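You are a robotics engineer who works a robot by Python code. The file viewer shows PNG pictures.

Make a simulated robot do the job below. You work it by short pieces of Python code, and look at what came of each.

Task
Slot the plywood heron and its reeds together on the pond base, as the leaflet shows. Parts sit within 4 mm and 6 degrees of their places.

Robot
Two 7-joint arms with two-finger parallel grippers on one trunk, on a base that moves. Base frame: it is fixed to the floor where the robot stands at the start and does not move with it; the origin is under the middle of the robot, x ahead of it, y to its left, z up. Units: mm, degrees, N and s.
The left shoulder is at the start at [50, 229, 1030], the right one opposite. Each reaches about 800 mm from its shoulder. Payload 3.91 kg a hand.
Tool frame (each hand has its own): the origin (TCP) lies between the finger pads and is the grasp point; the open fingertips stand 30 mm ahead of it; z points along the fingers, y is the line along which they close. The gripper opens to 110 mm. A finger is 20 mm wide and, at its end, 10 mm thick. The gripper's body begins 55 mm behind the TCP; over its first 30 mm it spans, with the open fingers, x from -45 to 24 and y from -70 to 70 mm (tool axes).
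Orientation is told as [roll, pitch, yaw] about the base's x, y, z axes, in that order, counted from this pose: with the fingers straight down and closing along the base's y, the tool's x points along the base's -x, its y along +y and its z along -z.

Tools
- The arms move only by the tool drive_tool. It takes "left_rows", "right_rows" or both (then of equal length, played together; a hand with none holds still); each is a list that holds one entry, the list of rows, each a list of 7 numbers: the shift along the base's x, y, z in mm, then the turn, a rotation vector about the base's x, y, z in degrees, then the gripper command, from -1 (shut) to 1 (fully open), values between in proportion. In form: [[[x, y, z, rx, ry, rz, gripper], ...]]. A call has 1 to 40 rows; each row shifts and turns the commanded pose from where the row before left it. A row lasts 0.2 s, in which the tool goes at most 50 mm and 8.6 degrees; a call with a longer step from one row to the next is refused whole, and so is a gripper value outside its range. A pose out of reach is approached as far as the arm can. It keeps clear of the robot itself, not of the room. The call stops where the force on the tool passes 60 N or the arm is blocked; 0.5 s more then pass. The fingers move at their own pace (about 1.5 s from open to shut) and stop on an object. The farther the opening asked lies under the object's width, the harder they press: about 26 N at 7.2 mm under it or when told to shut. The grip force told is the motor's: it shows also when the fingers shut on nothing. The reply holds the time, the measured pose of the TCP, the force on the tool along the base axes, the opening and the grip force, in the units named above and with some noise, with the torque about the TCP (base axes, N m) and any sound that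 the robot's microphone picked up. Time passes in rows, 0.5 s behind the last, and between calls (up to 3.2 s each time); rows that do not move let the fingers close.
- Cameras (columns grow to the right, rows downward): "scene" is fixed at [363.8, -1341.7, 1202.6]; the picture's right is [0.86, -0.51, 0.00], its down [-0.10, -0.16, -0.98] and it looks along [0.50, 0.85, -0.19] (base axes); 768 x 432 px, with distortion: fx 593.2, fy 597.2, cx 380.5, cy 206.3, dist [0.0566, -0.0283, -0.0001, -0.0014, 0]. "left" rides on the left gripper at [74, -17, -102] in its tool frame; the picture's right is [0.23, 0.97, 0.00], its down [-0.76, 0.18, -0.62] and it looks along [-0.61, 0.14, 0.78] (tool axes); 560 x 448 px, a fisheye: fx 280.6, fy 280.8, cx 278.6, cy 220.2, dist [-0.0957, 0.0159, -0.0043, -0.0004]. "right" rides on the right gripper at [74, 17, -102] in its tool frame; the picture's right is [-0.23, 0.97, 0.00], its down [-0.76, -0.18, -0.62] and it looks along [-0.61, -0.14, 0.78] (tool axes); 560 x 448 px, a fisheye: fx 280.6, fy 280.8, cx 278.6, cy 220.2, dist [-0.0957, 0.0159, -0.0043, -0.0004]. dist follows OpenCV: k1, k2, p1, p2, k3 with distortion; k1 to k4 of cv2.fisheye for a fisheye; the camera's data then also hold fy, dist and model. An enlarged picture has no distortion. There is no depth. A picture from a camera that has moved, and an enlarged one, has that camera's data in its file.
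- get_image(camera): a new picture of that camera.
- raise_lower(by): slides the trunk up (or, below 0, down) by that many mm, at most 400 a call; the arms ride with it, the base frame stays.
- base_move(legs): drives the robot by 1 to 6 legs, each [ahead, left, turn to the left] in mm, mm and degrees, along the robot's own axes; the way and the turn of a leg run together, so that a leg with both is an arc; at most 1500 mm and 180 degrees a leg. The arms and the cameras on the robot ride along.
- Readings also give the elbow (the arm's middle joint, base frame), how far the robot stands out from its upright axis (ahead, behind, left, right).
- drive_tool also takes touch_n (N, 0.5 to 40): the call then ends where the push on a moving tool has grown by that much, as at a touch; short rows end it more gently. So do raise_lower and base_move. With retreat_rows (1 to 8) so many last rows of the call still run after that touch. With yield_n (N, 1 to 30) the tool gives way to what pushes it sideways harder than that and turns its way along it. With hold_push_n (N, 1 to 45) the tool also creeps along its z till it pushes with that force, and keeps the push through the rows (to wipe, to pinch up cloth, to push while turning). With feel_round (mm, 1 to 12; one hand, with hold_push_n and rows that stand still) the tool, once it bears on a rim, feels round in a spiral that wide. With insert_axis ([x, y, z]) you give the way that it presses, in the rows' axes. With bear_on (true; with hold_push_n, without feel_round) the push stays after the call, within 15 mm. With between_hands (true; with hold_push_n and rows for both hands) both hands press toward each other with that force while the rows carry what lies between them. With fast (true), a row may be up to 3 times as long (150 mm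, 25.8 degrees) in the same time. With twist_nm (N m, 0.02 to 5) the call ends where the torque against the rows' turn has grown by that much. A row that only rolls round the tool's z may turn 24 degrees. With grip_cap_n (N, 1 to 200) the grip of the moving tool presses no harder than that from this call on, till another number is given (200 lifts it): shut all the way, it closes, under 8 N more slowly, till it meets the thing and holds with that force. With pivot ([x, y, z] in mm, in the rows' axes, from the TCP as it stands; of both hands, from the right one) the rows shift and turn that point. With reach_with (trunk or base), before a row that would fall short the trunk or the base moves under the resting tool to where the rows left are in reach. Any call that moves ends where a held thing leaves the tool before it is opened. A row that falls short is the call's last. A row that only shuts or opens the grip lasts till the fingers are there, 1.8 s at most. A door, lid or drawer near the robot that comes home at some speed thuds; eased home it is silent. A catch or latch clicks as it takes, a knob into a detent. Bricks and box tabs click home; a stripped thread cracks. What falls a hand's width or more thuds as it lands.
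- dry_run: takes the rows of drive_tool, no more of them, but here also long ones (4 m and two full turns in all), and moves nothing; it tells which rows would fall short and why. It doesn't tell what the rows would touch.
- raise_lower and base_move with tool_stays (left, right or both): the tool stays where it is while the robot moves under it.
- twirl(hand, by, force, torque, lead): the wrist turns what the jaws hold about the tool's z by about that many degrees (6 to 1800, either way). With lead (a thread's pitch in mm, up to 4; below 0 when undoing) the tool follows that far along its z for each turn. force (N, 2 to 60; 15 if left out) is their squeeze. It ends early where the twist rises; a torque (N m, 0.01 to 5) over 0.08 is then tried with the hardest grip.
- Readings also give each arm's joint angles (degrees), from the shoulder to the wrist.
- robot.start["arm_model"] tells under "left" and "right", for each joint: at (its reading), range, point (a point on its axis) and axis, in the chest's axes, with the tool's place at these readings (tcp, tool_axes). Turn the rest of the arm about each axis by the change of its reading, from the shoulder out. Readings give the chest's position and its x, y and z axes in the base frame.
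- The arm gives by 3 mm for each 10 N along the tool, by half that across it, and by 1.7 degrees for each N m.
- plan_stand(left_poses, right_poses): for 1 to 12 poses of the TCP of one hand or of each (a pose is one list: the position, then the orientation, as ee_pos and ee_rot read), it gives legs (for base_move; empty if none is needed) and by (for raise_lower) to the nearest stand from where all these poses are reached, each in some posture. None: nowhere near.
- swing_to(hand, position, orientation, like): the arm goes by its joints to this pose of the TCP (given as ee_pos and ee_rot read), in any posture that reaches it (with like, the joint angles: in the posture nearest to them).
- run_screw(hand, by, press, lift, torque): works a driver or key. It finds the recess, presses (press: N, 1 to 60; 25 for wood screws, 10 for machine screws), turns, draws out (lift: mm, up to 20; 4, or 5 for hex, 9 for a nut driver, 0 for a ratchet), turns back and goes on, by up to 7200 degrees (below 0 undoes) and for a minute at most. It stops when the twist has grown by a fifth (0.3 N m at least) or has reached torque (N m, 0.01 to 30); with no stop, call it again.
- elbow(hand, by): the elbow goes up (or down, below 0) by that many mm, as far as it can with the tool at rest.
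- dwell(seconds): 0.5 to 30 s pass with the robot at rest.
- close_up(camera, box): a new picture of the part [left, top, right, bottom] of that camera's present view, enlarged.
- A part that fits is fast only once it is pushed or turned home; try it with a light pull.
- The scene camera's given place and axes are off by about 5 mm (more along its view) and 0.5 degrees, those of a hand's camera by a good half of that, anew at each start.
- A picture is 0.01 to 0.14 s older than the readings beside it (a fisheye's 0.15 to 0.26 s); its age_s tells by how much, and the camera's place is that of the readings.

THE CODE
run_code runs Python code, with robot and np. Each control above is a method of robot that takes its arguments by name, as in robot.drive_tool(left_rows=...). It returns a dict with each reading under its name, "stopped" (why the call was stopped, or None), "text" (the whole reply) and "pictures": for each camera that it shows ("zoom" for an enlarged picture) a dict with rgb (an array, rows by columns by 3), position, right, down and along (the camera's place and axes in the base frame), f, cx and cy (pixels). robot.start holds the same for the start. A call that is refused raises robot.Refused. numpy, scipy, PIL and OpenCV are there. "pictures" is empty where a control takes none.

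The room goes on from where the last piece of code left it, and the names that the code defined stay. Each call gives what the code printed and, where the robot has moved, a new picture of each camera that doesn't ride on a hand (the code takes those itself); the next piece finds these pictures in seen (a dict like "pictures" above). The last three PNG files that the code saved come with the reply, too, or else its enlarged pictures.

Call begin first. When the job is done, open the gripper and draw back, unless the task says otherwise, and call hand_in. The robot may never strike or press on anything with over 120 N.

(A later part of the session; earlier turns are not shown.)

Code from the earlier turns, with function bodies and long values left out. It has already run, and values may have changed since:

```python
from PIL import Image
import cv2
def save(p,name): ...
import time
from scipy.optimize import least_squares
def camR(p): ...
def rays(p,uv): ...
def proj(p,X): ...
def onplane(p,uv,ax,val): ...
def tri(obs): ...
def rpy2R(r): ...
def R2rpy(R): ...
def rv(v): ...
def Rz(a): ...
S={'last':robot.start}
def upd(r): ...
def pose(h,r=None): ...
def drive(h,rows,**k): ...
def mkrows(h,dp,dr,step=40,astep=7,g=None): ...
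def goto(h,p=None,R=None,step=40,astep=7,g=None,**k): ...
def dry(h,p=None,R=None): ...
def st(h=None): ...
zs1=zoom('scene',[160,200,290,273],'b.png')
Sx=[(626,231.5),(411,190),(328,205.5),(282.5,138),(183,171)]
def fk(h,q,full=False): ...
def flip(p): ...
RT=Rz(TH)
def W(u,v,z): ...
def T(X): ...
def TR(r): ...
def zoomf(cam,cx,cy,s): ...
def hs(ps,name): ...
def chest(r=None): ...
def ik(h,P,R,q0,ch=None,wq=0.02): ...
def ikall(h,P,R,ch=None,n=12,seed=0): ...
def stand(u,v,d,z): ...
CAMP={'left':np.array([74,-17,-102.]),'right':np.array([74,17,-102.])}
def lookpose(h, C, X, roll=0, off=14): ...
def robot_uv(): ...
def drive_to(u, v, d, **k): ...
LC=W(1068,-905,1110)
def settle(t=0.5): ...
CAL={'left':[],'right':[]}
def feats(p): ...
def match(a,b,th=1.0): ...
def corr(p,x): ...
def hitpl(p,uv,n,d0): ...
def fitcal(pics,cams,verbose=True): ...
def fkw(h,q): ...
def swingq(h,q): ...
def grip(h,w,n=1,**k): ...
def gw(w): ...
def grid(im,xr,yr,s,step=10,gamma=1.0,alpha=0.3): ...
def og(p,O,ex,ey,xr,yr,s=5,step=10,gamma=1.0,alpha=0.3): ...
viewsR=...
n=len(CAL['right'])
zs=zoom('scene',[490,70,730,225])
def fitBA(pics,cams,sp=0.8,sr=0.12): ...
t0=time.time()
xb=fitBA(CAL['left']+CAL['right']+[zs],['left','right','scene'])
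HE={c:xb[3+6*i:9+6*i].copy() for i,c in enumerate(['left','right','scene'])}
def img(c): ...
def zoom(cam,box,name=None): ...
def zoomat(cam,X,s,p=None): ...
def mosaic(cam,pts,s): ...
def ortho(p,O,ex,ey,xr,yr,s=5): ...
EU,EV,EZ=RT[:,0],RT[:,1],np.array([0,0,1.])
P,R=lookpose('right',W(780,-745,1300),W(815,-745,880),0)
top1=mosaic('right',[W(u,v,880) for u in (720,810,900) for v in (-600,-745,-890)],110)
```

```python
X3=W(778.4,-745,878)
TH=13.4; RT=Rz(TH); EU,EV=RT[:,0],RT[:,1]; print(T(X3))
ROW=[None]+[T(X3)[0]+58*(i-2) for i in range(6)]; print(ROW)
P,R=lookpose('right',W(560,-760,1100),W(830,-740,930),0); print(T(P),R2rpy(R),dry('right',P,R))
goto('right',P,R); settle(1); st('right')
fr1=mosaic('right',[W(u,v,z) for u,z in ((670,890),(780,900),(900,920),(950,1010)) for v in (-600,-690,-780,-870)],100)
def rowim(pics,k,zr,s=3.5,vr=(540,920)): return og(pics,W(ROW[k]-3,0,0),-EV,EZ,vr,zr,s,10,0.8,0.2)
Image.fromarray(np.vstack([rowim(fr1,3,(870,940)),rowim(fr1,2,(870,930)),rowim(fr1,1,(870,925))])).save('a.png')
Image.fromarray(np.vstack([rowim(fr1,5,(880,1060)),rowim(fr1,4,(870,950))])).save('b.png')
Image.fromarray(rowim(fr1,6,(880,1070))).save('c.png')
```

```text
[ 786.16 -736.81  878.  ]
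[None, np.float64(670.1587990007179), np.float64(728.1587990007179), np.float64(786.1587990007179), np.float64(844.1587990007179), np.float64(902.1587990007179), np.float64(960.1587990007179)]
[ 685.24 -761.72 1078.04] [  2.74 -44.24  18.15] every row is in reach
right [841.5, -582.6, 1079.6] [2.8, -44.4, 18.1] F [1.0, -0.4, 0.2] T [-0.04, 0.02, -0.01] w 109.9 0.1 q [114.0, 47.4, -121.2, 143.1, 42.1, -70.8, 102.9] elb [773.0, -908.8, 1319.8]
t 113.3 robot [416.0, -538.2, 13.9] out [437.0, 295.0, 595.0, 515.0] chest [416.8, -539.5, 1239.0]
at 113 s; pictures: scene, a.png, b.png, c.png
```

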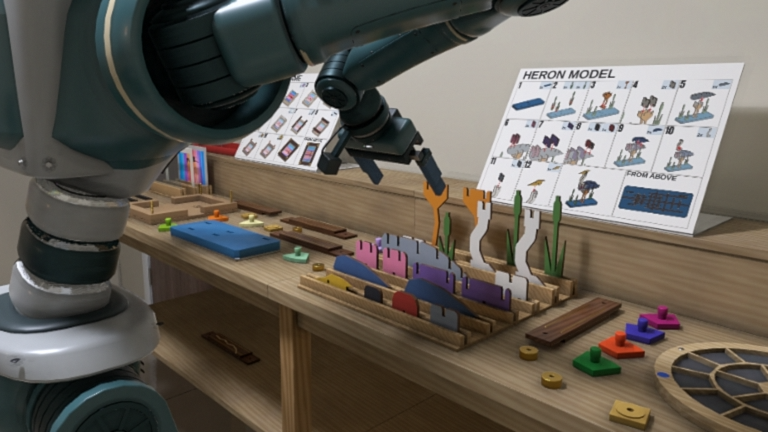

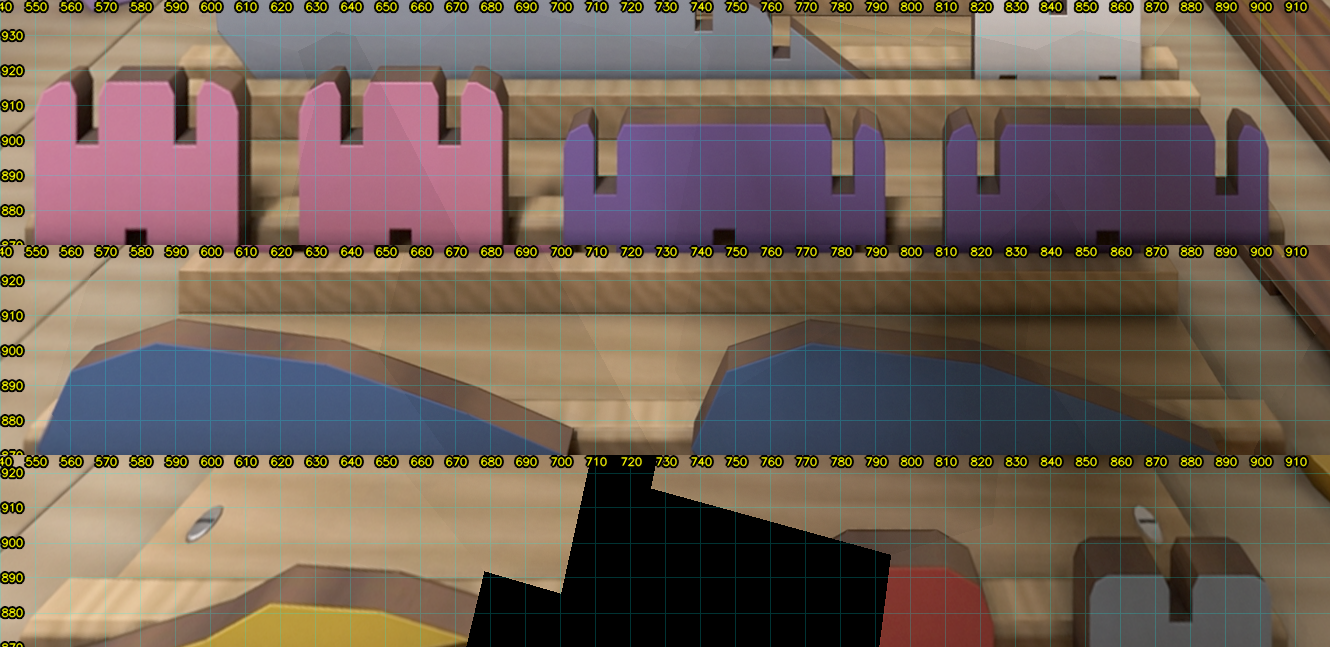

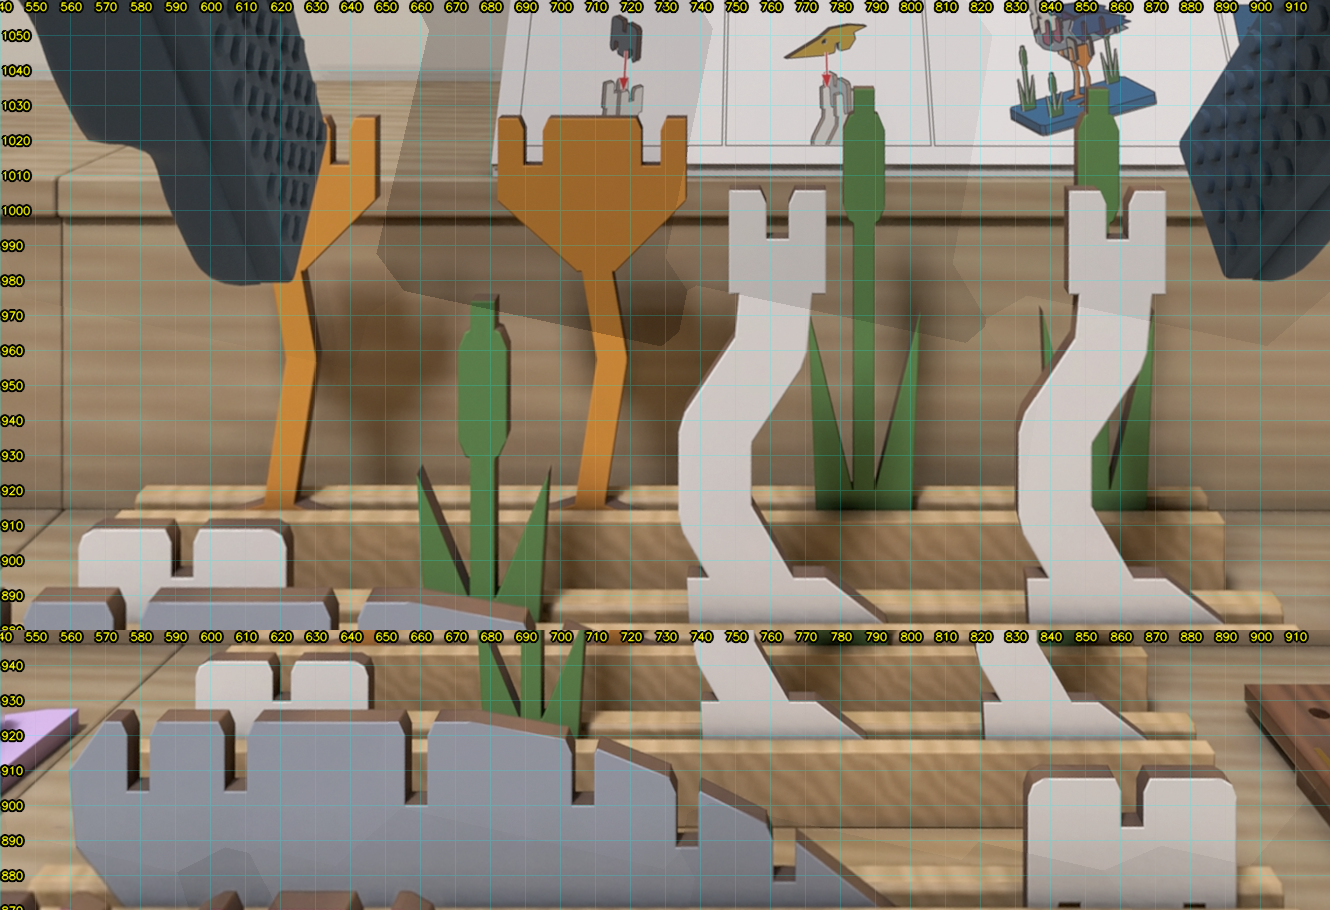

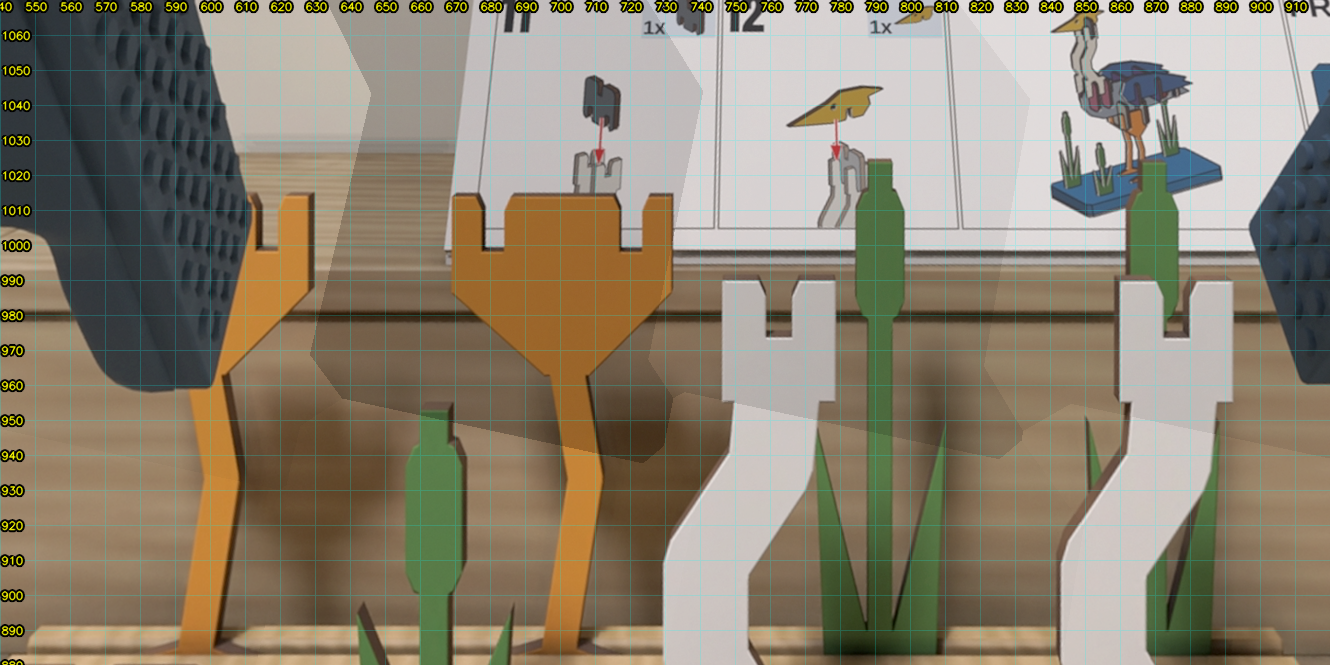

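```python
goto('right',W(700,-760,1200),TR([0,-10,30]))
goto('right',W(720,-700,1200),TR([0,0,95]))
drive_to(240,-170,5); print(robot_uv())
BC=np.array([727,-5,880.]); print(T(BC))
sv=[]
for C in [BC+W(-25,-70,270),BC+W(20,-20,250)]:
    P=C-TR([0,0,95])@CAMP['right']; print(T(P),dry('right',P,TR([0,10,95])))
    goto('right',P,TR([0,10,95])); settle(1)
    sv.append(mosaic('right',[BC+W(u,v,0) for u in (0,) for v in (-90,-30,30,90,140)],130))
st()
Image.fromarray(np.vstack([og(s_,W(0,0,878),-EV,EU,(20,340),(620,800),3,10,0.8,0.2) for s_ in sv])).save('a.png')
```

```text
(np.float64(238.79177504474353), np.float64(-174.7982213038239), 4.9)
[ 706.05 -173.34  880.  ]
[ 691.54 -168.14 1048.  ] every row is in reach
[ 736.54 -118.14 1028.  ] every row is in reach
left [513.4, 272.4, 1282.0] [-0.5, -44.9, 18.3] F [-0.6, 0.0, -0.2] T [0.02, 0.0, -0.01] w 110.1 0.0 q [151.8, 81.4, -105.8, 139.2, -87.4, 88.2, -122.6] elb [182.4, 417.5, 1293.3]
right [743.1, 54.4, 1030.0] [0.0, 10.1, 108.3] F [-0.4, -0.2, 0.3] T [0.02, -0.02, 0.0] w 109.9 0.0 q [100.7, -0.2, -111.3, 68.5, 104.1, -83.8, -24.8] elb [676.5, -200.0, 1289.7]
t 126.6 robot [272.7, -114.6, 18.3] out [569.0, 295.0, 595.0, 295.0] chest [272.0, -113.6, 1238.9]
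at 127 s; pictures: scene, a.png
```

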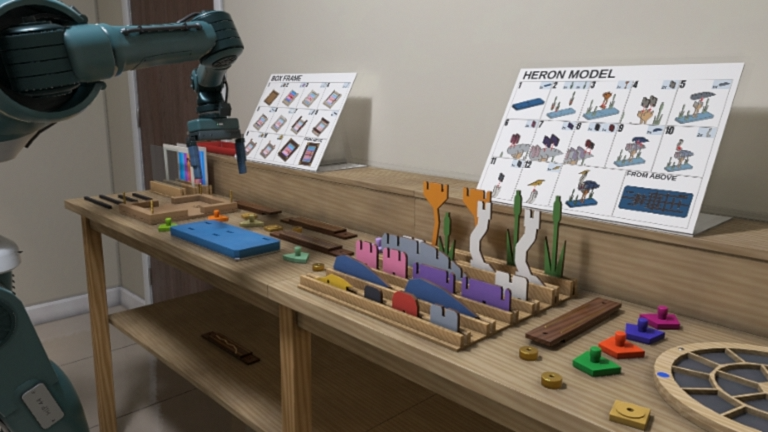

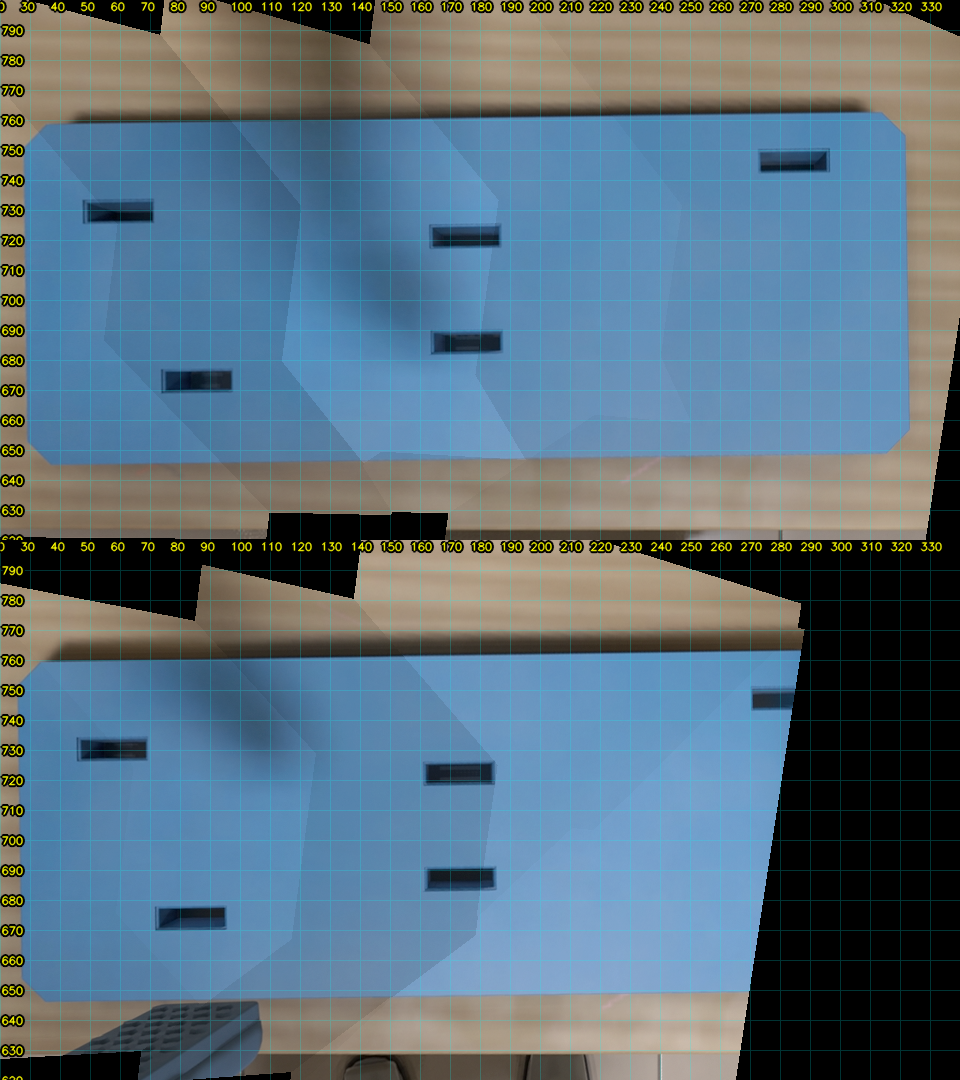

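```python
goto('right',W(700,-260,1150),TR([0,0,91]))
PS=(200,-150,10)
drive_to(*PS); print(robot_uv())
def obspose(X,az=45,el=20,d=300,roll=0,off=14):
    a,e=np.radians(az),np.radians(el)
    C=np.array(X)+W(-d*np.cos(e)*np.cos(a),d*np.cos(e)*np.sin(a),d*np.sin(e))
    return lookpose('left',C,X,roll,off)
q=np.array(S['last']['left_joint angles'])
for X,az,el in [(W(704,-175,870),45,25),(W(730,-60,870),30,25),(W(746,-285,870),45,25),(W(704,-175,1020),45,20),(W(704,-100,1100),45,15),(W(704,-100,1200),45,10),(W(704,-175,1020),80,15),(W(704,-175,1020),15,15)]:
    P,R=obspose(X,az,el); qq,e,m,elb=ik('left',P,R,q); print(T(P).round(),qq.round(),round(e,1),round(m),T(elb).round(),dry('left',P,R)[:100])
```

```text
(np.float64(200.05466422575742), np.float64(-146.2436026686961), 10.4)
[609. -64. 990.] [  73.   43.  -97.  122. -142.   35. -138.] 0.0 22 [ 399.  321. 1165.] left hand would fall short: row 2, 3, 4, 5, 6, 7, 8, 9, 10 (row 2: joint 4 at its end (1 is at the s
[610.  22. 990.] [  60.   56.  -84.  127. -148.   41. -134.] 0.0 16 [ 328.  358. 1146.] left hand would fall short: row 2, 3, 4, 5, 6, 7 (row 2: joint 4 at its end (1 is at the shoulder); 
[ 651. -174.  990.] [  75.   20.  -98.  107. -144.   40. -129.] 0.0 20 [ 476.  224. 1160.] left hand would fall short: row 2, 3, 4, 5, 6 (row 2: joint 4 at its end (1 is at the shoulder); sho
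[ 602.  -57. 1127.] [  98.   48. -100.  131. -124.   34. -134.] 0.0 13 [ 387.  339. 1268.] left hand would fall short: row 3, 4 (row 3: joint 4 at its end (1 is at the shoulder); short by 22.
[ 596.   24. 1193.] [ 100.   67.  -91.  132.  -92.   33. -167.] 0.0 5 [ 298.  383. 1263.] every row is in reach
[ 590.   29. 1279.] [  84.   64.  -57.  129.  -85.   47. -168.] 0.0 4 [ 310.  380. 1234.] every row is in reach
[ 686.  -12. 1113.] [ 119.   27. -144.   89. -156.  -47. -110.] 0.0 3 [ 435.  260. 1363.] left hand would fall short: row 8, 9, 10, 11, 12, 13, 14 (row 8: joint 7 at its end (1 is at the sho
[ 548. -122. 1113.] [ 114.   11. -114.  141. -151.   81.  -59.] 0.0 3 [ 484.  174. 1354.] left hand would fall short: row 2, 3, 4, 5, 6, 7, 8, 9, 10 (row 2: joint 4 at its end (1 is at the s
at 130 s; pictures: scene
```

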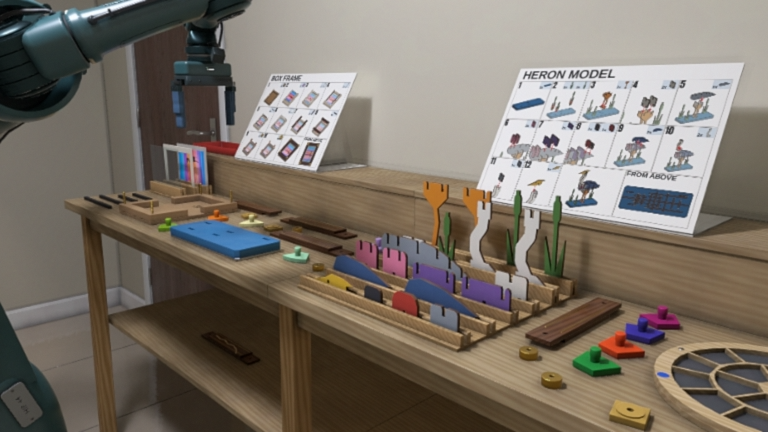

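```python
def safe(h,P,R,**k):
    d=dry(h,P,R)
    if not d.startswith('every'): raise RuntimeError(d)
    return goto(h,P,R,**k)
def rob(p):
    x,y,hd=S['last']['robot x, y, heading']; return Rz(hd)@np.array([p[0],p[1],0])+[x,y,p[2]]
def robR(r): return Rz(S['last']['robot x, y, heading'][2])@rpy2R(r)
safe('left',W(630,170,1200),TR([0,-50,-35]))
P,R=obspose(W(704,-150,872),45,28,330); safe('left',P,R); settle(1); st('left')
ob=mosaic('left',[W(u,v,870) for u,v in [(730,-60),(674,-86),(704,-175),(746,-285)]],80)
save(flip(img('left')),'b.png')
Image.fromarray(og(ob,W(0,0,870),-EV,EU,(20,340),(620,800),3,10,0.8,0.2)).save('a.png')
```

```text
Traceback (most recent call last):
  File "code31", line 9, in <module>
    safe('left',W(630,170,1200),TR([0,-50,-35]))
    ~~~~^^^^^^^^^^^^^^^^^^^^^^^^^^^^^^^^^^^^^^^^
  File "code31", line 4, in safe
    if not d.startswith('every'): raise RuntimeError(d)
                                  ^^^^^^^^^^^^^^^^^^^^^
RuntimeError: left hand would fall short: row 7 (row 7: joint 7 at its end (1 is at the shoulder); short by 22.0 mm and 7.0 degrees; another posture of the arm reaches the last pose; with reach_with the robot looks for a place from which the rows are in reach)
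at 130 s; pictures: scene
```

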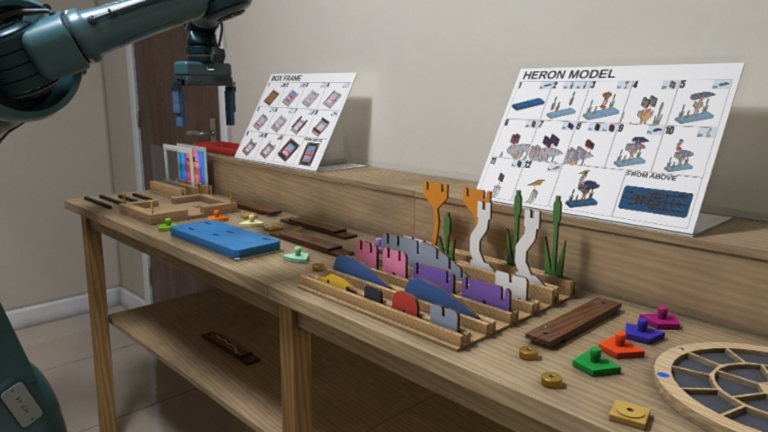

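```python
for X,az,el in [(W(704,-175,870),45,25),(W(704,-175,1020),45,20),(W(704,-100,1200),45,10),(W(704,-175,1020),75,15),(W(704,-175,1020),20,15)]:
    P,R=obspose(X,az,el,330); print(T(P).round())
    for q,m,e in ikall('left',P,R): print('   ',q.round(),round(m),T(e).round())
print(S['last']['left_joint angles'])
```

```text
[ 590.  -45. 1003.]
    [  73.   49.  -96.  127. -140.   36. -140.] 17 [ 376.  339. 1172.]
    [ 42.  45. -62. 127.  47. -51.  17.] 17 [ 333.  317. 1072.]
    [   7.    5.  -17.  127. -143.   87.  156.] 16 [262. 117. 934.]
[ 582.  -37. 1138.]
    [ 100.   54. -100.  135. -120.   35. -138.] 9 [ 359.  356. 1271.]
    [ -54.  134.   51.  135. -136.   19. -112.] 9 [ 357.  330. 1362.]
    [ 67.  51. -65. 135.  63. -53.  28.] 9 [ 360.  348. 1167.]
[ 570.   50. 1284.]
    [ 65.  63. -33. 131.  96. -58.  10.] 13 [ 304.  378. 1190.]
    [  -1.  138.   11.  131. -140.  -20.  -95.] 9 [ 198.  293. 1470.]
    [  58.   55.  -22.  131.  -88.   66. -170.] 2 [ 326.  362. 1157.]
    [ 153.   69. -132.  131.  -55.   25.  172.] 0 [ 228.  378. 1344.]
[ 665.   14. 1121.]
    [ 86.  50. -90.  97. -41.  47. 118.] 47 [ 381.  344. 1225.]
    [ 52.  38. -41.  97. 106. -71. -45.] 44 [ 382.  301. 1097.]
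    [ 124.   34. -146.   97. -157.  -42. -109.] 1 [ 403.  289. 1373.]
    [ -55.  147.   32.   97. -155.  -42. -111.] 0 [ 404.  283. 1378.]
[ 526.  -99. 1121.]
[151.8, 81.4, -105.9, 139.2, -87.4, 88.2, -122.6]
at 130 s; pictures: none, as the robot has not moved
```

```python
q0=np.array(S['last']['left_joint angles'])
wps=[q0,np.array([110,72,-90,125,-90,45,-125.]),np.array([85,65,-75,120,-70,8,-100.]),np.array([75,62,-68,120,0,-12,-30.]),np.array([60,58,-62,125,55,-45,20.])]
for a,b in zip(wps,wps[1:]):
    for t in (0.5,1):
        P,R,pts=fkw('left',a+(b-a)*t); print(T(P).round(),T(R[:,2]).round(2),'elbow',T(pts[3]).round(),'wrist',T(pts[5]).round())
goto('right',W(700,-400,1150),TR([0,0,91]))
for q in wps[1:]: swingq('left',q)
st('left')
```

```text
[ 564.  152. 1267.] [ 0.73 -0.19 -0.66] elbow [ 226.  391. 1296.] wrist [ 426.  188. 1392.]
[ 625.  113. 1247.] [ 0.73 -0.44 -0.52] elbow [ 265.  389. 1278.] wrist [ 486.  197. 1345.]
[ 639.   62. 1266.] [ 0.68 -0.68 -0.27] elbow [ 288.  386. 1259.] wrist [ 510.  191. 1318.]
[ 659.   47. 1293.] [ 0.68 -0.73  0.04] elbow [ 307.  381. 1231.] wrist [ 530.  186. 1285.]
[ 667.   51. 1312.] [ 0.7  -0.68  0.2 ] elbow [ 314.  378. 1218.] wrist [ 534.  180. 1273.]
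[ 691.   70. 1295.] [ 0.81 -0.55  0.18] elbow [ 319.  375. 1204.] wrist [ 536.  175. 1261.]
[ 699.   75. 1213.] [ 0.89 -0.44 -0.11] elbow [ 322.  370. 1181.] wrist [ 530.  158. 1233.]
[ 657.   53. 1110.] [ 0.72 -0.47 -0.51] elbow [ 322.  364. 1157.] wrist [ 520.  142. 1207.]
None [115.9, 72.1, -96.6, 125.1, -89.0, 43.1, -125.1]
None [113.3, 64.7, -108.3, 120.3, -114.6, -6.0, -49.3]
None [106.9, 63.0, -105.5, 120.0, -45.1, -18.4, 25.2]
None [60.1, 58.2, -61.9, 125.1, 55.0, -45.1, 20.3]
left [627.0, 205.4, 1110.8] [11.4, -58.6, -32.7] F [-0.6, -0.5, 0.0] T [0.01, -0.01, 0.01] w 110.1 0.1 q [60.1, 58.2, -61.9, 125.1, 55.0, -45.1, 20.3] elb [230.7, 428.4, 1158.3]
t 140.6 robot [228.5, -95.9, 23.8] out [554.0, 295.0, 551.0, 562.0] chest [229.0, -98.9, 1240.0]
at 141 s; pictures: scene
```

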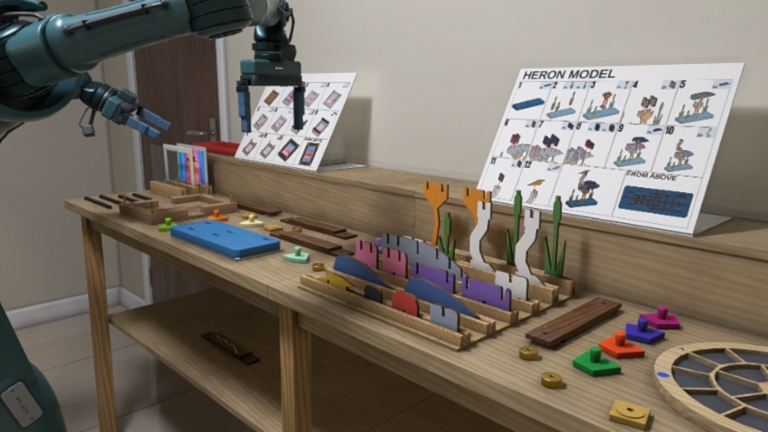

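```python
P,R=obspose(W(704,-150,872),45,28,330); safe('left',P,R); settle(1); st('left')
ob=mosaic('left',[W(u,v,870) for u,v in [(730,-60),(674,-86),(704,-175),(746,-285)]],80)
save(flip(img('left')),'b.png')
Image.fromarray(np.vstack([og(s_,W(0,0,870),-EV,EU,(30,310),(660,760),4,10,0.8,0.2) for s_ in [ob]+sv])).save('a.png')
```

```text
left [583.7, 113.1, 1013.6] [-2.5, -48.3, -32.5] F [0.1, 0.5, 0.2] T [-0.03, -0.01, 0.01] w 110.1 0.0 q [53.4, 49.7, -70.4, 126.8, 53.6, -49.0, 18.8] elb [257.2, 409.2, 1115.3]
t 142.8 robot [228.5, -95.9, 23.8] out [518.0, 295.0, 519.0, 562.0] chest [229.0, -98.8, 1240.0]
at 143 s; pictures: scene, b.png, a.png
```

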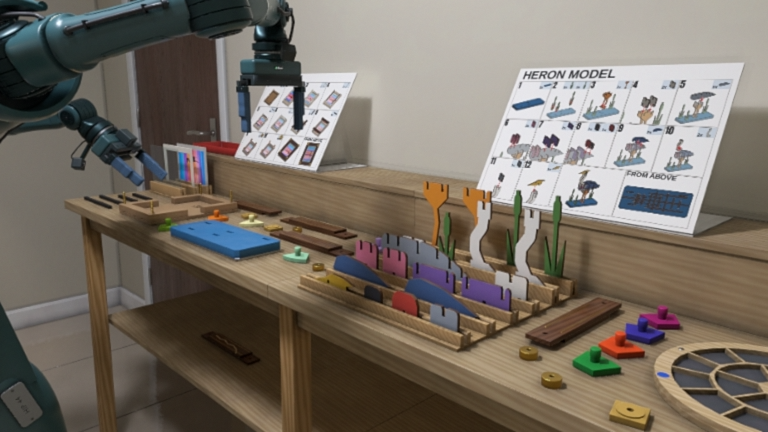

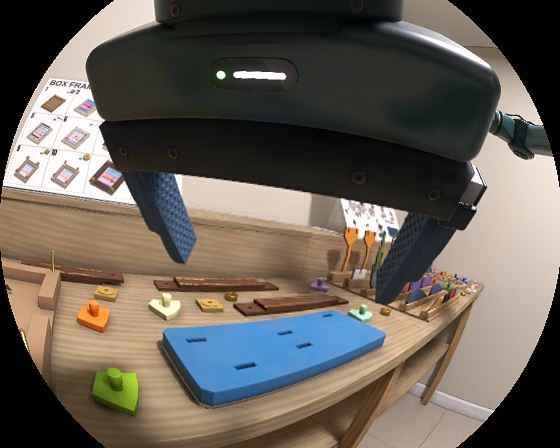

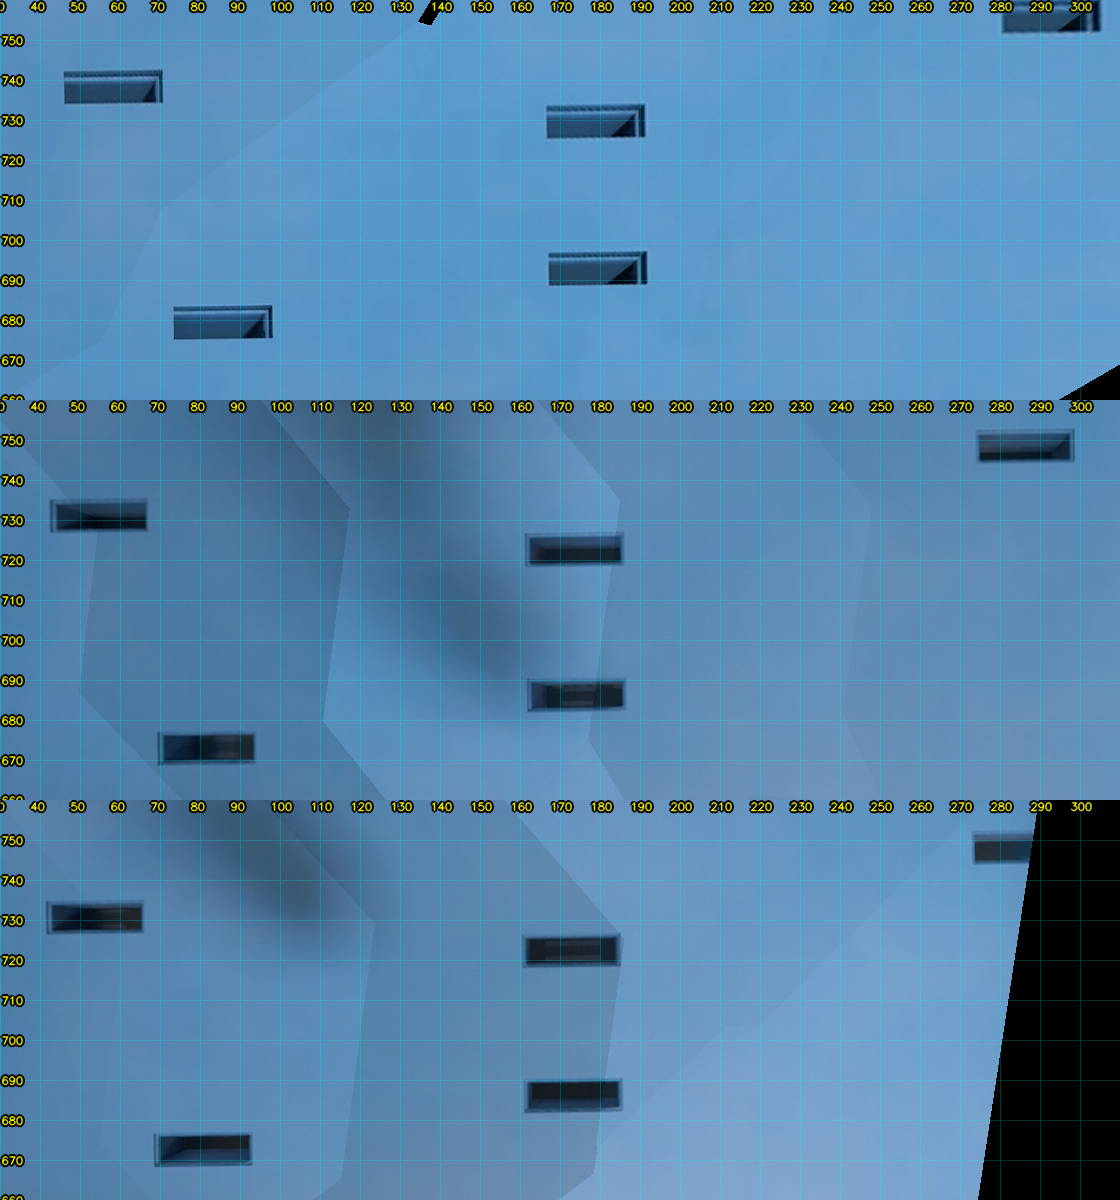

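```python
def tri2(obs):
    # obs: (camera position, point on its ray)
    A=np.zeros((3,3));b=np.zeros(3)
    for c,X in obs:
        d=(X-c)/np.linalg.norm(X-c); M=np.eye(3)-np.outer(d,d); A+=M; b+=M@c
    X=np.linalg.solve(A,b); return X,[round(float(np.linalg.norm(np.cross(X-c,(Y-c)/np.linalg.norm(Y-c)))),2) for c,Y in obs]
px=[[(113.5,87),(223,322.5),(596,121),(598,268.5)],[(99,515.5),(207,748),(574.5,549.5),(577,695)],[(95,917),(203,1149.5),(572.5,950.5),(574.5,1096)]]
cams=[ob[0]['position'],sv[0][0]['position'],sv[1][0]['position']]
SL=[]
for k in range(4):
    X,e=tri2([(cams[i],W(760-(px[i][k][1]-400*i)/4,-(30+px[i][k][0]/4),870)) for i in range(3)]); print(T(X),e); SL.append(X)
X,e=tri2([(cams[0],W(760-15/4,-(30+1052/4),870)),(cams[1],W(760-46/4,-(30+1025/4),870))]); print(T(X),e); SL.append(X)
```

```text
[730.86 -55.79 873.87] [1.02, 1.12, 0.38]
[673.58 -82.51 873.94] [1.07, 1.2, 0.42]
[ 722.63 -173.38  873.93] [1.14, 1.1, 0.35]
[ 686.77 -173.96  873.96] [1.15, 1.17, 0.4]
[ 748.57 -284.74  873.91] [1.23, 1.23]
at 143 s; pictures: none, as the robot has not moved
```

```python
BO=W(704.7,-173.7,874); BY=TH+0.87
def setB():
    global BX_,BY_,RB
    BY_=Rz(BY)[:,0]; BX_=-Rz(BY)[:,1]; RB=np.array([BX_,BY_,EZ]).T
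setB()
def Bp(x,y,z): return BO+RB@np.array([x,y,z],float)
def toB(X): return (np.array(X)-BO)@RB
for X in SL: print(toB(X))
def drive_to(u,v,d,turn_first=False):
    assert u<=307
    x,y,hd=S['last']['robot x, y, heading']; tgt=W(u,v,0); dth=TH+d-hd
    dl=Rz(-(hd+(dth if turn_first else 0)))@(tgt-[x,y,0])
    a=[[float(dl[0]),float(dl[1]),0.]] if np.hypot(*dl[:2])>3 else []
    b=[[0.,0.,float(dth)]] if abs(dth)>0.5 else []
    legs=b+a if turn_first else a+b
    if not legs: return
    r=upd(robot.base_move(legs=legs))
    if r['stopped']: raise RuntimeError('BASE STOP '+str(r['stopped']))
    return r
def park_left(): return safe('left',rob([350,230,1030]),robR([0,-35,-55]))
def carry(z=1200,R=None): return safe('right',rob([400,-400,z]),robR([0,0,70]) if R is None else R)
park_left(); carry(); st()
```

```text
[-117.5    27.95   -0.13]
[-91.66 -29.73  -0.06]
[-0.05 17.93 -0.07]
[ -0.01 -17.93  -0.04]
[111.7   42.17  -0.09]
left [456.1, 256.0, 1030.9] [-0.1, -35.1, -31.2] F [0.3, -0.1, 0.1] T [0.0, -0.01, -0.04] w 110.1 0.1 q [53.4, 87.8, -65.8, 137.1, 84.2, -47.6, -6.9] elb [86.8, 424.3, 1229.8]
right [756.9, -300.9, 1202.4] [0.0, 0.2, 94.1] F [-0.8, -0.8, 0.4] T [-0.02, 0.02, 0.0] w 109.9 0.0 q [128.8, 72.1, -108.8, 101.3, 104.8, -105.8, -41.3] elb [565.9, -517.2, 1302.7]
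t 145.2 robot [228.5, -95.9, 23.8] out [472.0, 295.0, 601.0, 582.0] chest [229.1, -98.8, 1240.0]
at 145 s; pictures: scene
```

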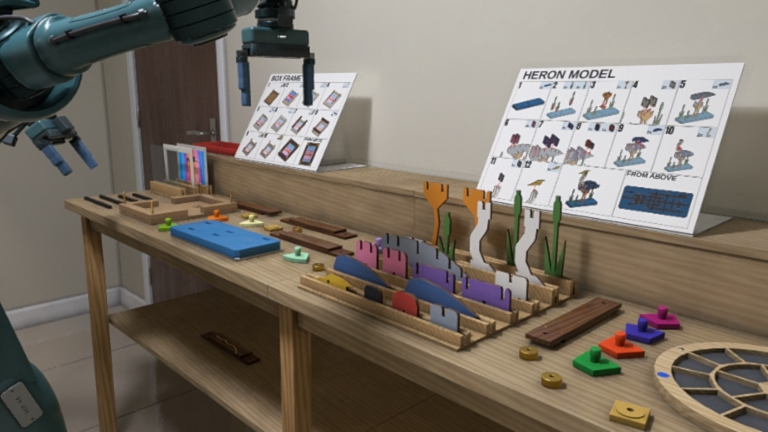

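```python
drive_to(295,-560,30); print(robot_uv())
RPK=TR([0,0,90])
safe('right',W(ROW[6],-791.5,1150),RPK,g=gw(30))
print(dry('right',W(ROW[6],-791.5,1215),RPK))
safe('right',W(ROW[6],-791.5,1070),RPK); settle(0.5); goto('right',W(ROW[6],-791.5,1070),RPK); settle(0.6); st('right')
def ownview(X,xr=(-25,25),yr=(-20,20),s=10,size=90,p=None,gamma=0.7):
    # own camera laid on the level plane through X; columns along tool y, rows along tool x (camera at the bottom)
    P,R=pose('right'); z=p or zoomat('right',X,size)
    ey=-R[:,0]*[1,1,0]; ey/=np.linalg.norm(ey); ex=np.cross(ey,EZ)
    return og(z,X,ex,ey,xr,yr,s,5,gamma,0.25),z
im,z=ownview(W(ROW[6],-791.5,1024)); Image.fromarray(im).save('a.png'); save(flip(z),'b.png')
```

```text
(np.float64(294.2005397394442), np.float64(-560.1293889959888), 30.6)
every row is in reach
right [1116.7, -547.3, 1069.6] [0.0, 0.0, 103.0] F [-0.1, -0.3, 0.1] T [0.0, -0.02, 0.01] w 30.3 0.1 q [109.5, 72.2, -113.1, 74.3, 96.9, -87.1, -58.7] elb [891.3, -742.4, 1271.8]
t 154.4 robot [416.0, -476.7, 44.0] out [519.0, 295.0, 601.0, 614.0] chest [416.9, -477.8, 1241.3]
at 154 s; pictures: scene, a.png, b.png
```

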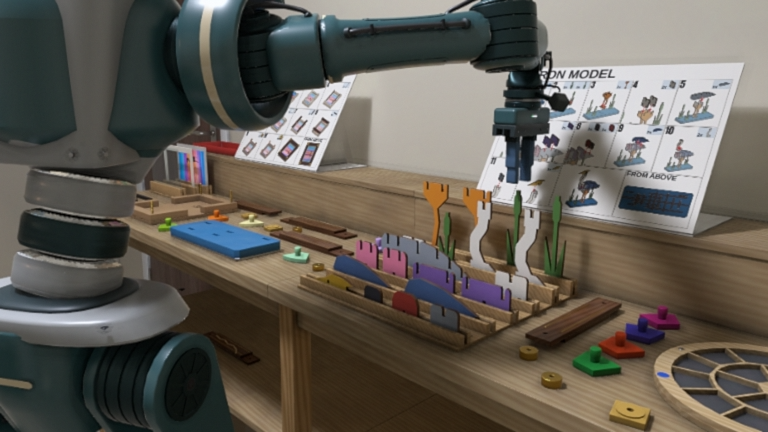

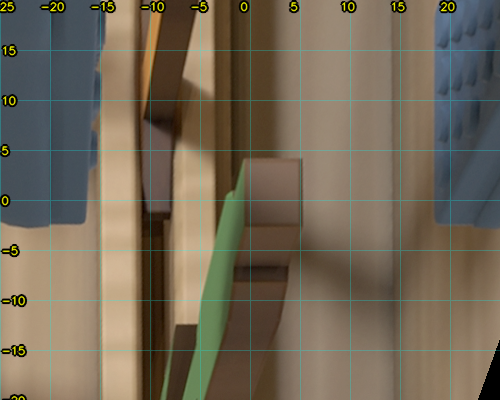

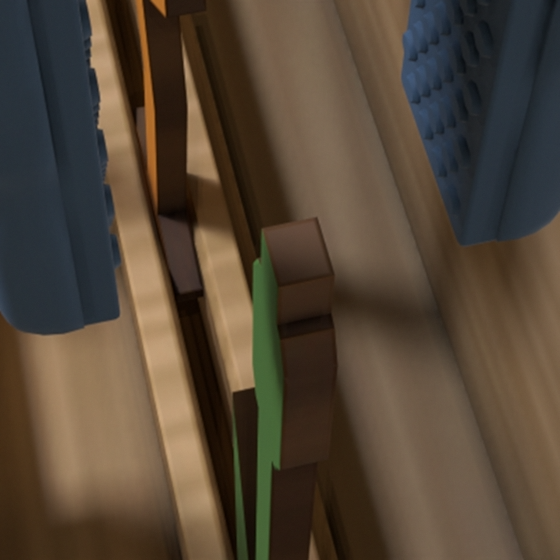

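```python
def rel(h,d,dr=(0,0,0),step=10,astep=3,g=None,**k):
    return drive(h,mkrows(h,np.array(d,float),np.array(dr,float),step,astep,g),**k)
def ft(h='right',t=0.6):
    r=settle(t); return np.array(r[h+'_ft_force']),np.array(r[h+'_torque'])
def show(fr=None):
    F,M=ft(); P,R=pose('right'); Rm=RB if fr=='B' else RT
    print('P',(toB(P) if fr=='B' else T(P)).round(1),'rpy',R2rpy(R).round(2),'F',(F@Rm).round(1),'M',(M@Rm).round(2),'w',S['last']['right_grip_width'],S['last']['right_grasp_force'])
    return F
ROW[6]=962.3
P,R=pose('right')
rel('right',W(962.4,-790.8,1070)-P,(0,0,0.4)); show()
r=rel('right',[0,0,-58],touch_n=4); show()
grip('right',10); r=grip('right',0,grip_cap_n=200); show()
print(r['text'][-400:])
```

```text
P [ 964.5 -791.3 1069.1] rpy [ -0.2   0.  103.5] F [-0.1  0.2 -0.1] M [ 0.01 -0.02 -0.05] w 30.3 0.0
P [ 963.  -792.8 1011.6] rpy [ -0.2   0.  103.5] F [ 0.  -0.3 -0.4] M [ 0.01 -0.   -0.03] w 30.3 0.0
P [ 963.  -792.8 1011.7] rpy [ -0.2   0.  103.5] F [-0.3  0.6  0. ] M [ 0.02 -0.   -0.01] w 5.3 26.4
les: [102.7, 71.0, -115.7, 72.5, 98.2, -78.1, -60.2]
right_elbow: [895.5, -736.9, 1259.2]
right joints allow a turn about the tool's z of: [230.0, -110.0]
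trunk travel left (down, up): [-459.0, 44.0]
robot x, y, heading: [416.0, -476.7, 44.0]
stands out: [522.0, 295.0, 601.0, 617.0]
chest position: [417.4, -476.8, 1243.6]
chest axes: [[0.7242, 0.6896, 0.0], [-0.6896, 0.7242, 0.0], [0.0, 0.0, 1.0]]
at 161 s; pictures: scene
```

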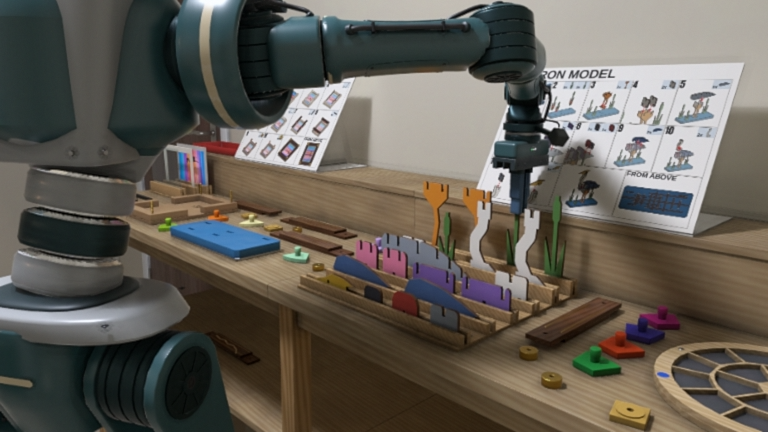

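```python
r=rel('right',[0,0,40],step=5,touch_n=6); show()
r=rel('right',[0,0,165],step=25); show()
zo=zoomat('right',pose('right')[0]-[0,0,100],130); save(flip(zo),'a.png')
```

```text
P [ 963.7 -793.1 1051.5] rpy [ -0.3   0.  103.5] F [ 0.1 -0.3 -0.7] M [-0.01 -0.01  0.  ] w 5.3 26.5
P [ 963.5 -792.2 1217.1] rpy [ -0.3   0.  103.5] F [ 0.5  0.5 -0.4] M [-0.02 -0.01 -0.01] w 5.3 26.0
at 166 s; pictures: scene, a.png
```

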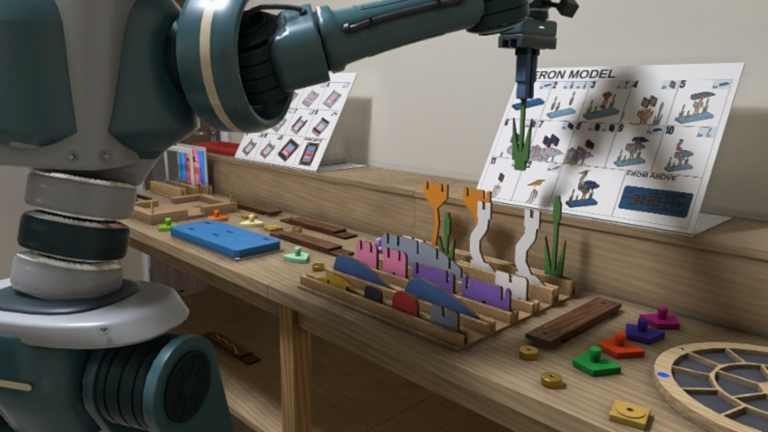

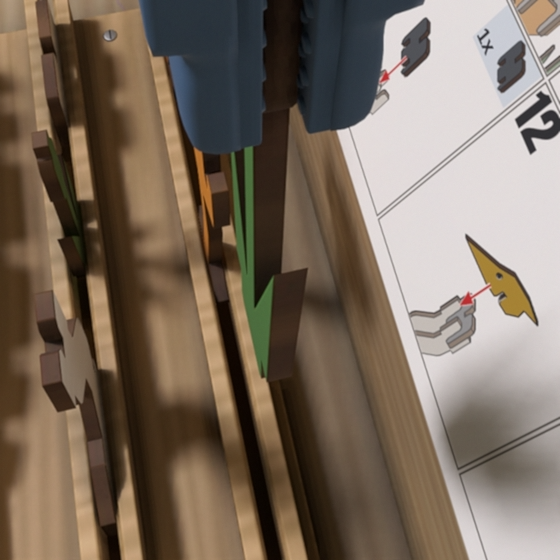

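```python
carry(1217)
drive_to(*PS,turn_first=True); print(robot_uv())
RL=rpy2R([0,0,BY+90]); RC=rpy2R([0,0,BY])
safe('right',Bp(0,28,330),RL)
tg=Bp(-117.5,28,0)
safe('right',tg+[0,0,185],RL); settle(); goto('right',tg+[0,0,185],RL)
P,R=obspose(tg+[0,0,30],35,22,330); safe('left',P,R); show('B')
def face(X,xr,yr,s=6,size=70,cam='left',p=None,step=5,gamma=0.75,cross=False,alpha=0.22,raw=False):
    # X: point (B frame) on the plane; long parts: plane y=const, columns B x; cross parts: plane x=const, columns -B y
    z=p or zoomat(cam,Bp(*X),size)
    if cross: im=og(z,Bp(X[0],0,0),-BY_,EZ,xr,yr,s,step,gamma,alpha)
    else: im=og(z,Bp(0,X[1],0),BX_,EZ,xr,yr,s,step,gamma,alpha)
    return im,z
im,z=face((-117.5,25,40),(-150,-85),(-10,100),6,130); Image.fromarray(im).save('a.png'); save(flip(img('left')),'b.png')
```

```text
(np.float64(202.76786654073203), np.float64(-156.86144299514743), 10.299999999999999)
P [-117.5   29.3  184.2] rpy [  0.3  -0.1 104. ] F [-0.3 -0.2 -0.7] M [-0.01  0.    0.  ] w 5.3 26.2
at 179 s; pictures: scene, a.png, b.png
```

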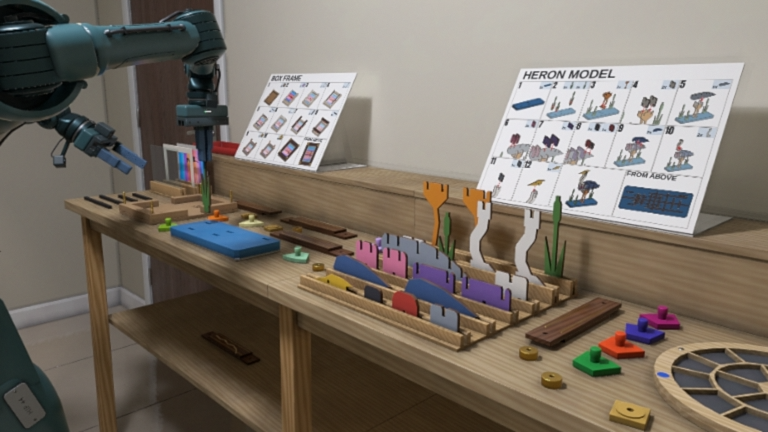

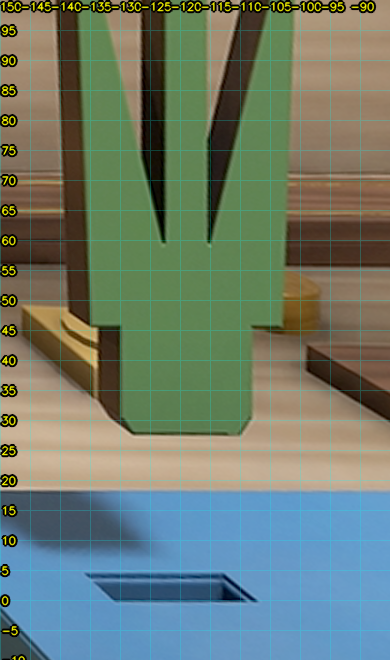

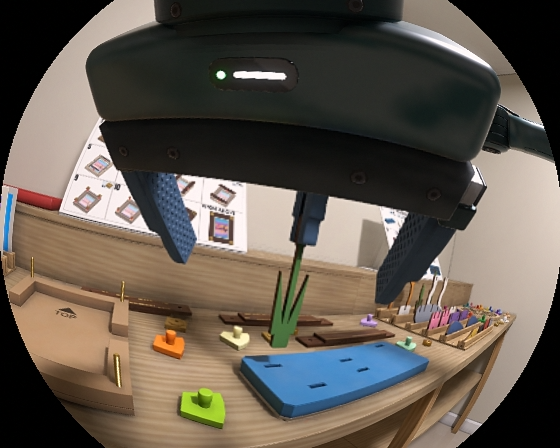

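```python
def relB(d,dr=(0,0,0),**k): return rel('right',RB@np.array(d,float),RB@np.array(dr,float),**k)
relB([0,0,-24.5],step=8,touch_n=3); show('B')
def azel(p,X):
    d=toB(p['position'])-np.array(X); return (d/abs(d[1])).round(2)
X=(-117.5,24,0)
i1,z1=face(X,(-140,-95),(-8,30),10,60); i2,z2=face(X,(-140,-95),(-8,30),10,128,'scene'); print(azel(z1,X),azel(z2,X))
i3,z3=ownview(Bp(-117.5,28,0),(-15,15),(-22,16),10,60)
hs([i1,i2,i3],'a.png')
```

```text
P [-116.1   28.   159.5] rpy [  0.3  -0.1 104.1] F [-0.  -0.2  1.1] M [-0.02 -0.   -0.01] w 5.3 26.5
[-0.73 -1.    0.62] [ 1.88 -1.    0.47]
at 181 s; pictures: scene, a.png
```

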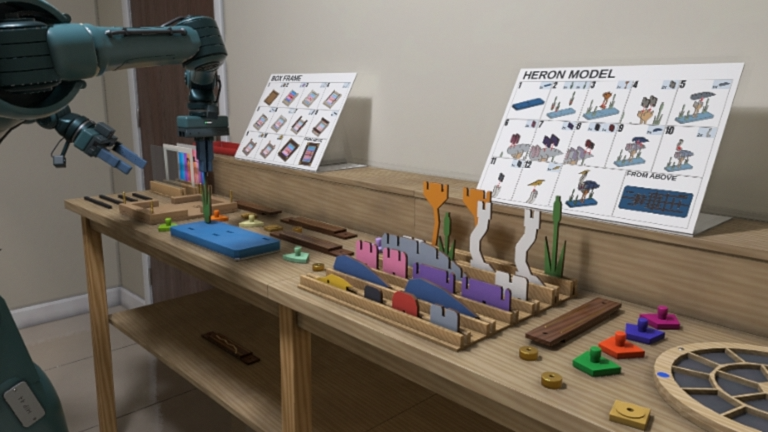

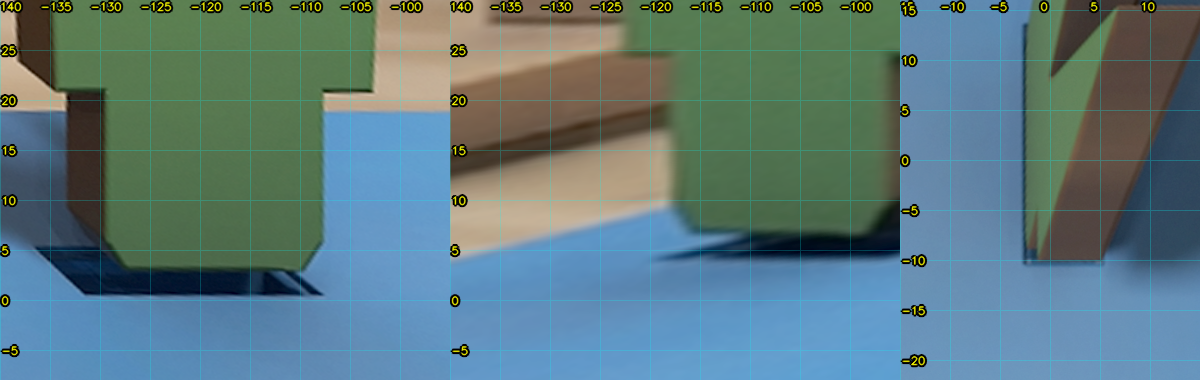

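```python
nn=RT0n=Rz(14.0)@np.array([1,xb[0],xb[1]]); nn=nn/np.linalg.norm(nn); d0=nn@LC+xb[2]
uvL=np.array([(180,60),(680,50),(620,400),(100,330)],float); XL=hitpl(corr(zs,HE['scene']),uvL,nn,d0)
uvS=np.array([Sx[3],Sx[4],Sx[1],Sx[2],Sx[0]],float)
def rs(x): return np.r_[(proj(corr(zs,x),XL)-uvL).ravel()/1.5,(proj(corr(zs1,x),np.array(SL))-uvS).ravel()/1.5,x/[5,5,8,.5,.5,.5]]
s=least_squares(rs,HE['scene']); print(s.x,s.fun.round(1)); HE['scene']=s.x
relB([-1.0,1.1,0]); show('B')
i1,z1=face(X,(-140,-95),(-8,30),10,60); i2,z2=face(X,(-140,-95),(-8,30),10,128,'scene')
i3,z3=ownview(Bp(-117.5,28,0),(-15,15),(-22,16),10,60)
hs([i1,i2,i3],'a.png')
```

```text
[-1.07 -2.08 -0.14 -0.38 -0.01 -0.34] [ 1.4 -0.  -0.2  0.4 -0.9 -0.6  1.1 -0.8  0.3  0.   0.6 -0.4 -0.5  0.4 -0.4  0.2 -0.6  0.2 -0.2 -0.4 -0.  -0.8 -0.  -0.7]
P [-117.6   28.5  161. ] rpy [  0.3  -0.1 104.1] F [-0.6  0.2  0. ] M [-0.    0.03  0.01] w 5.3 26.0
at 182 s; pictures: scene, a.png
```

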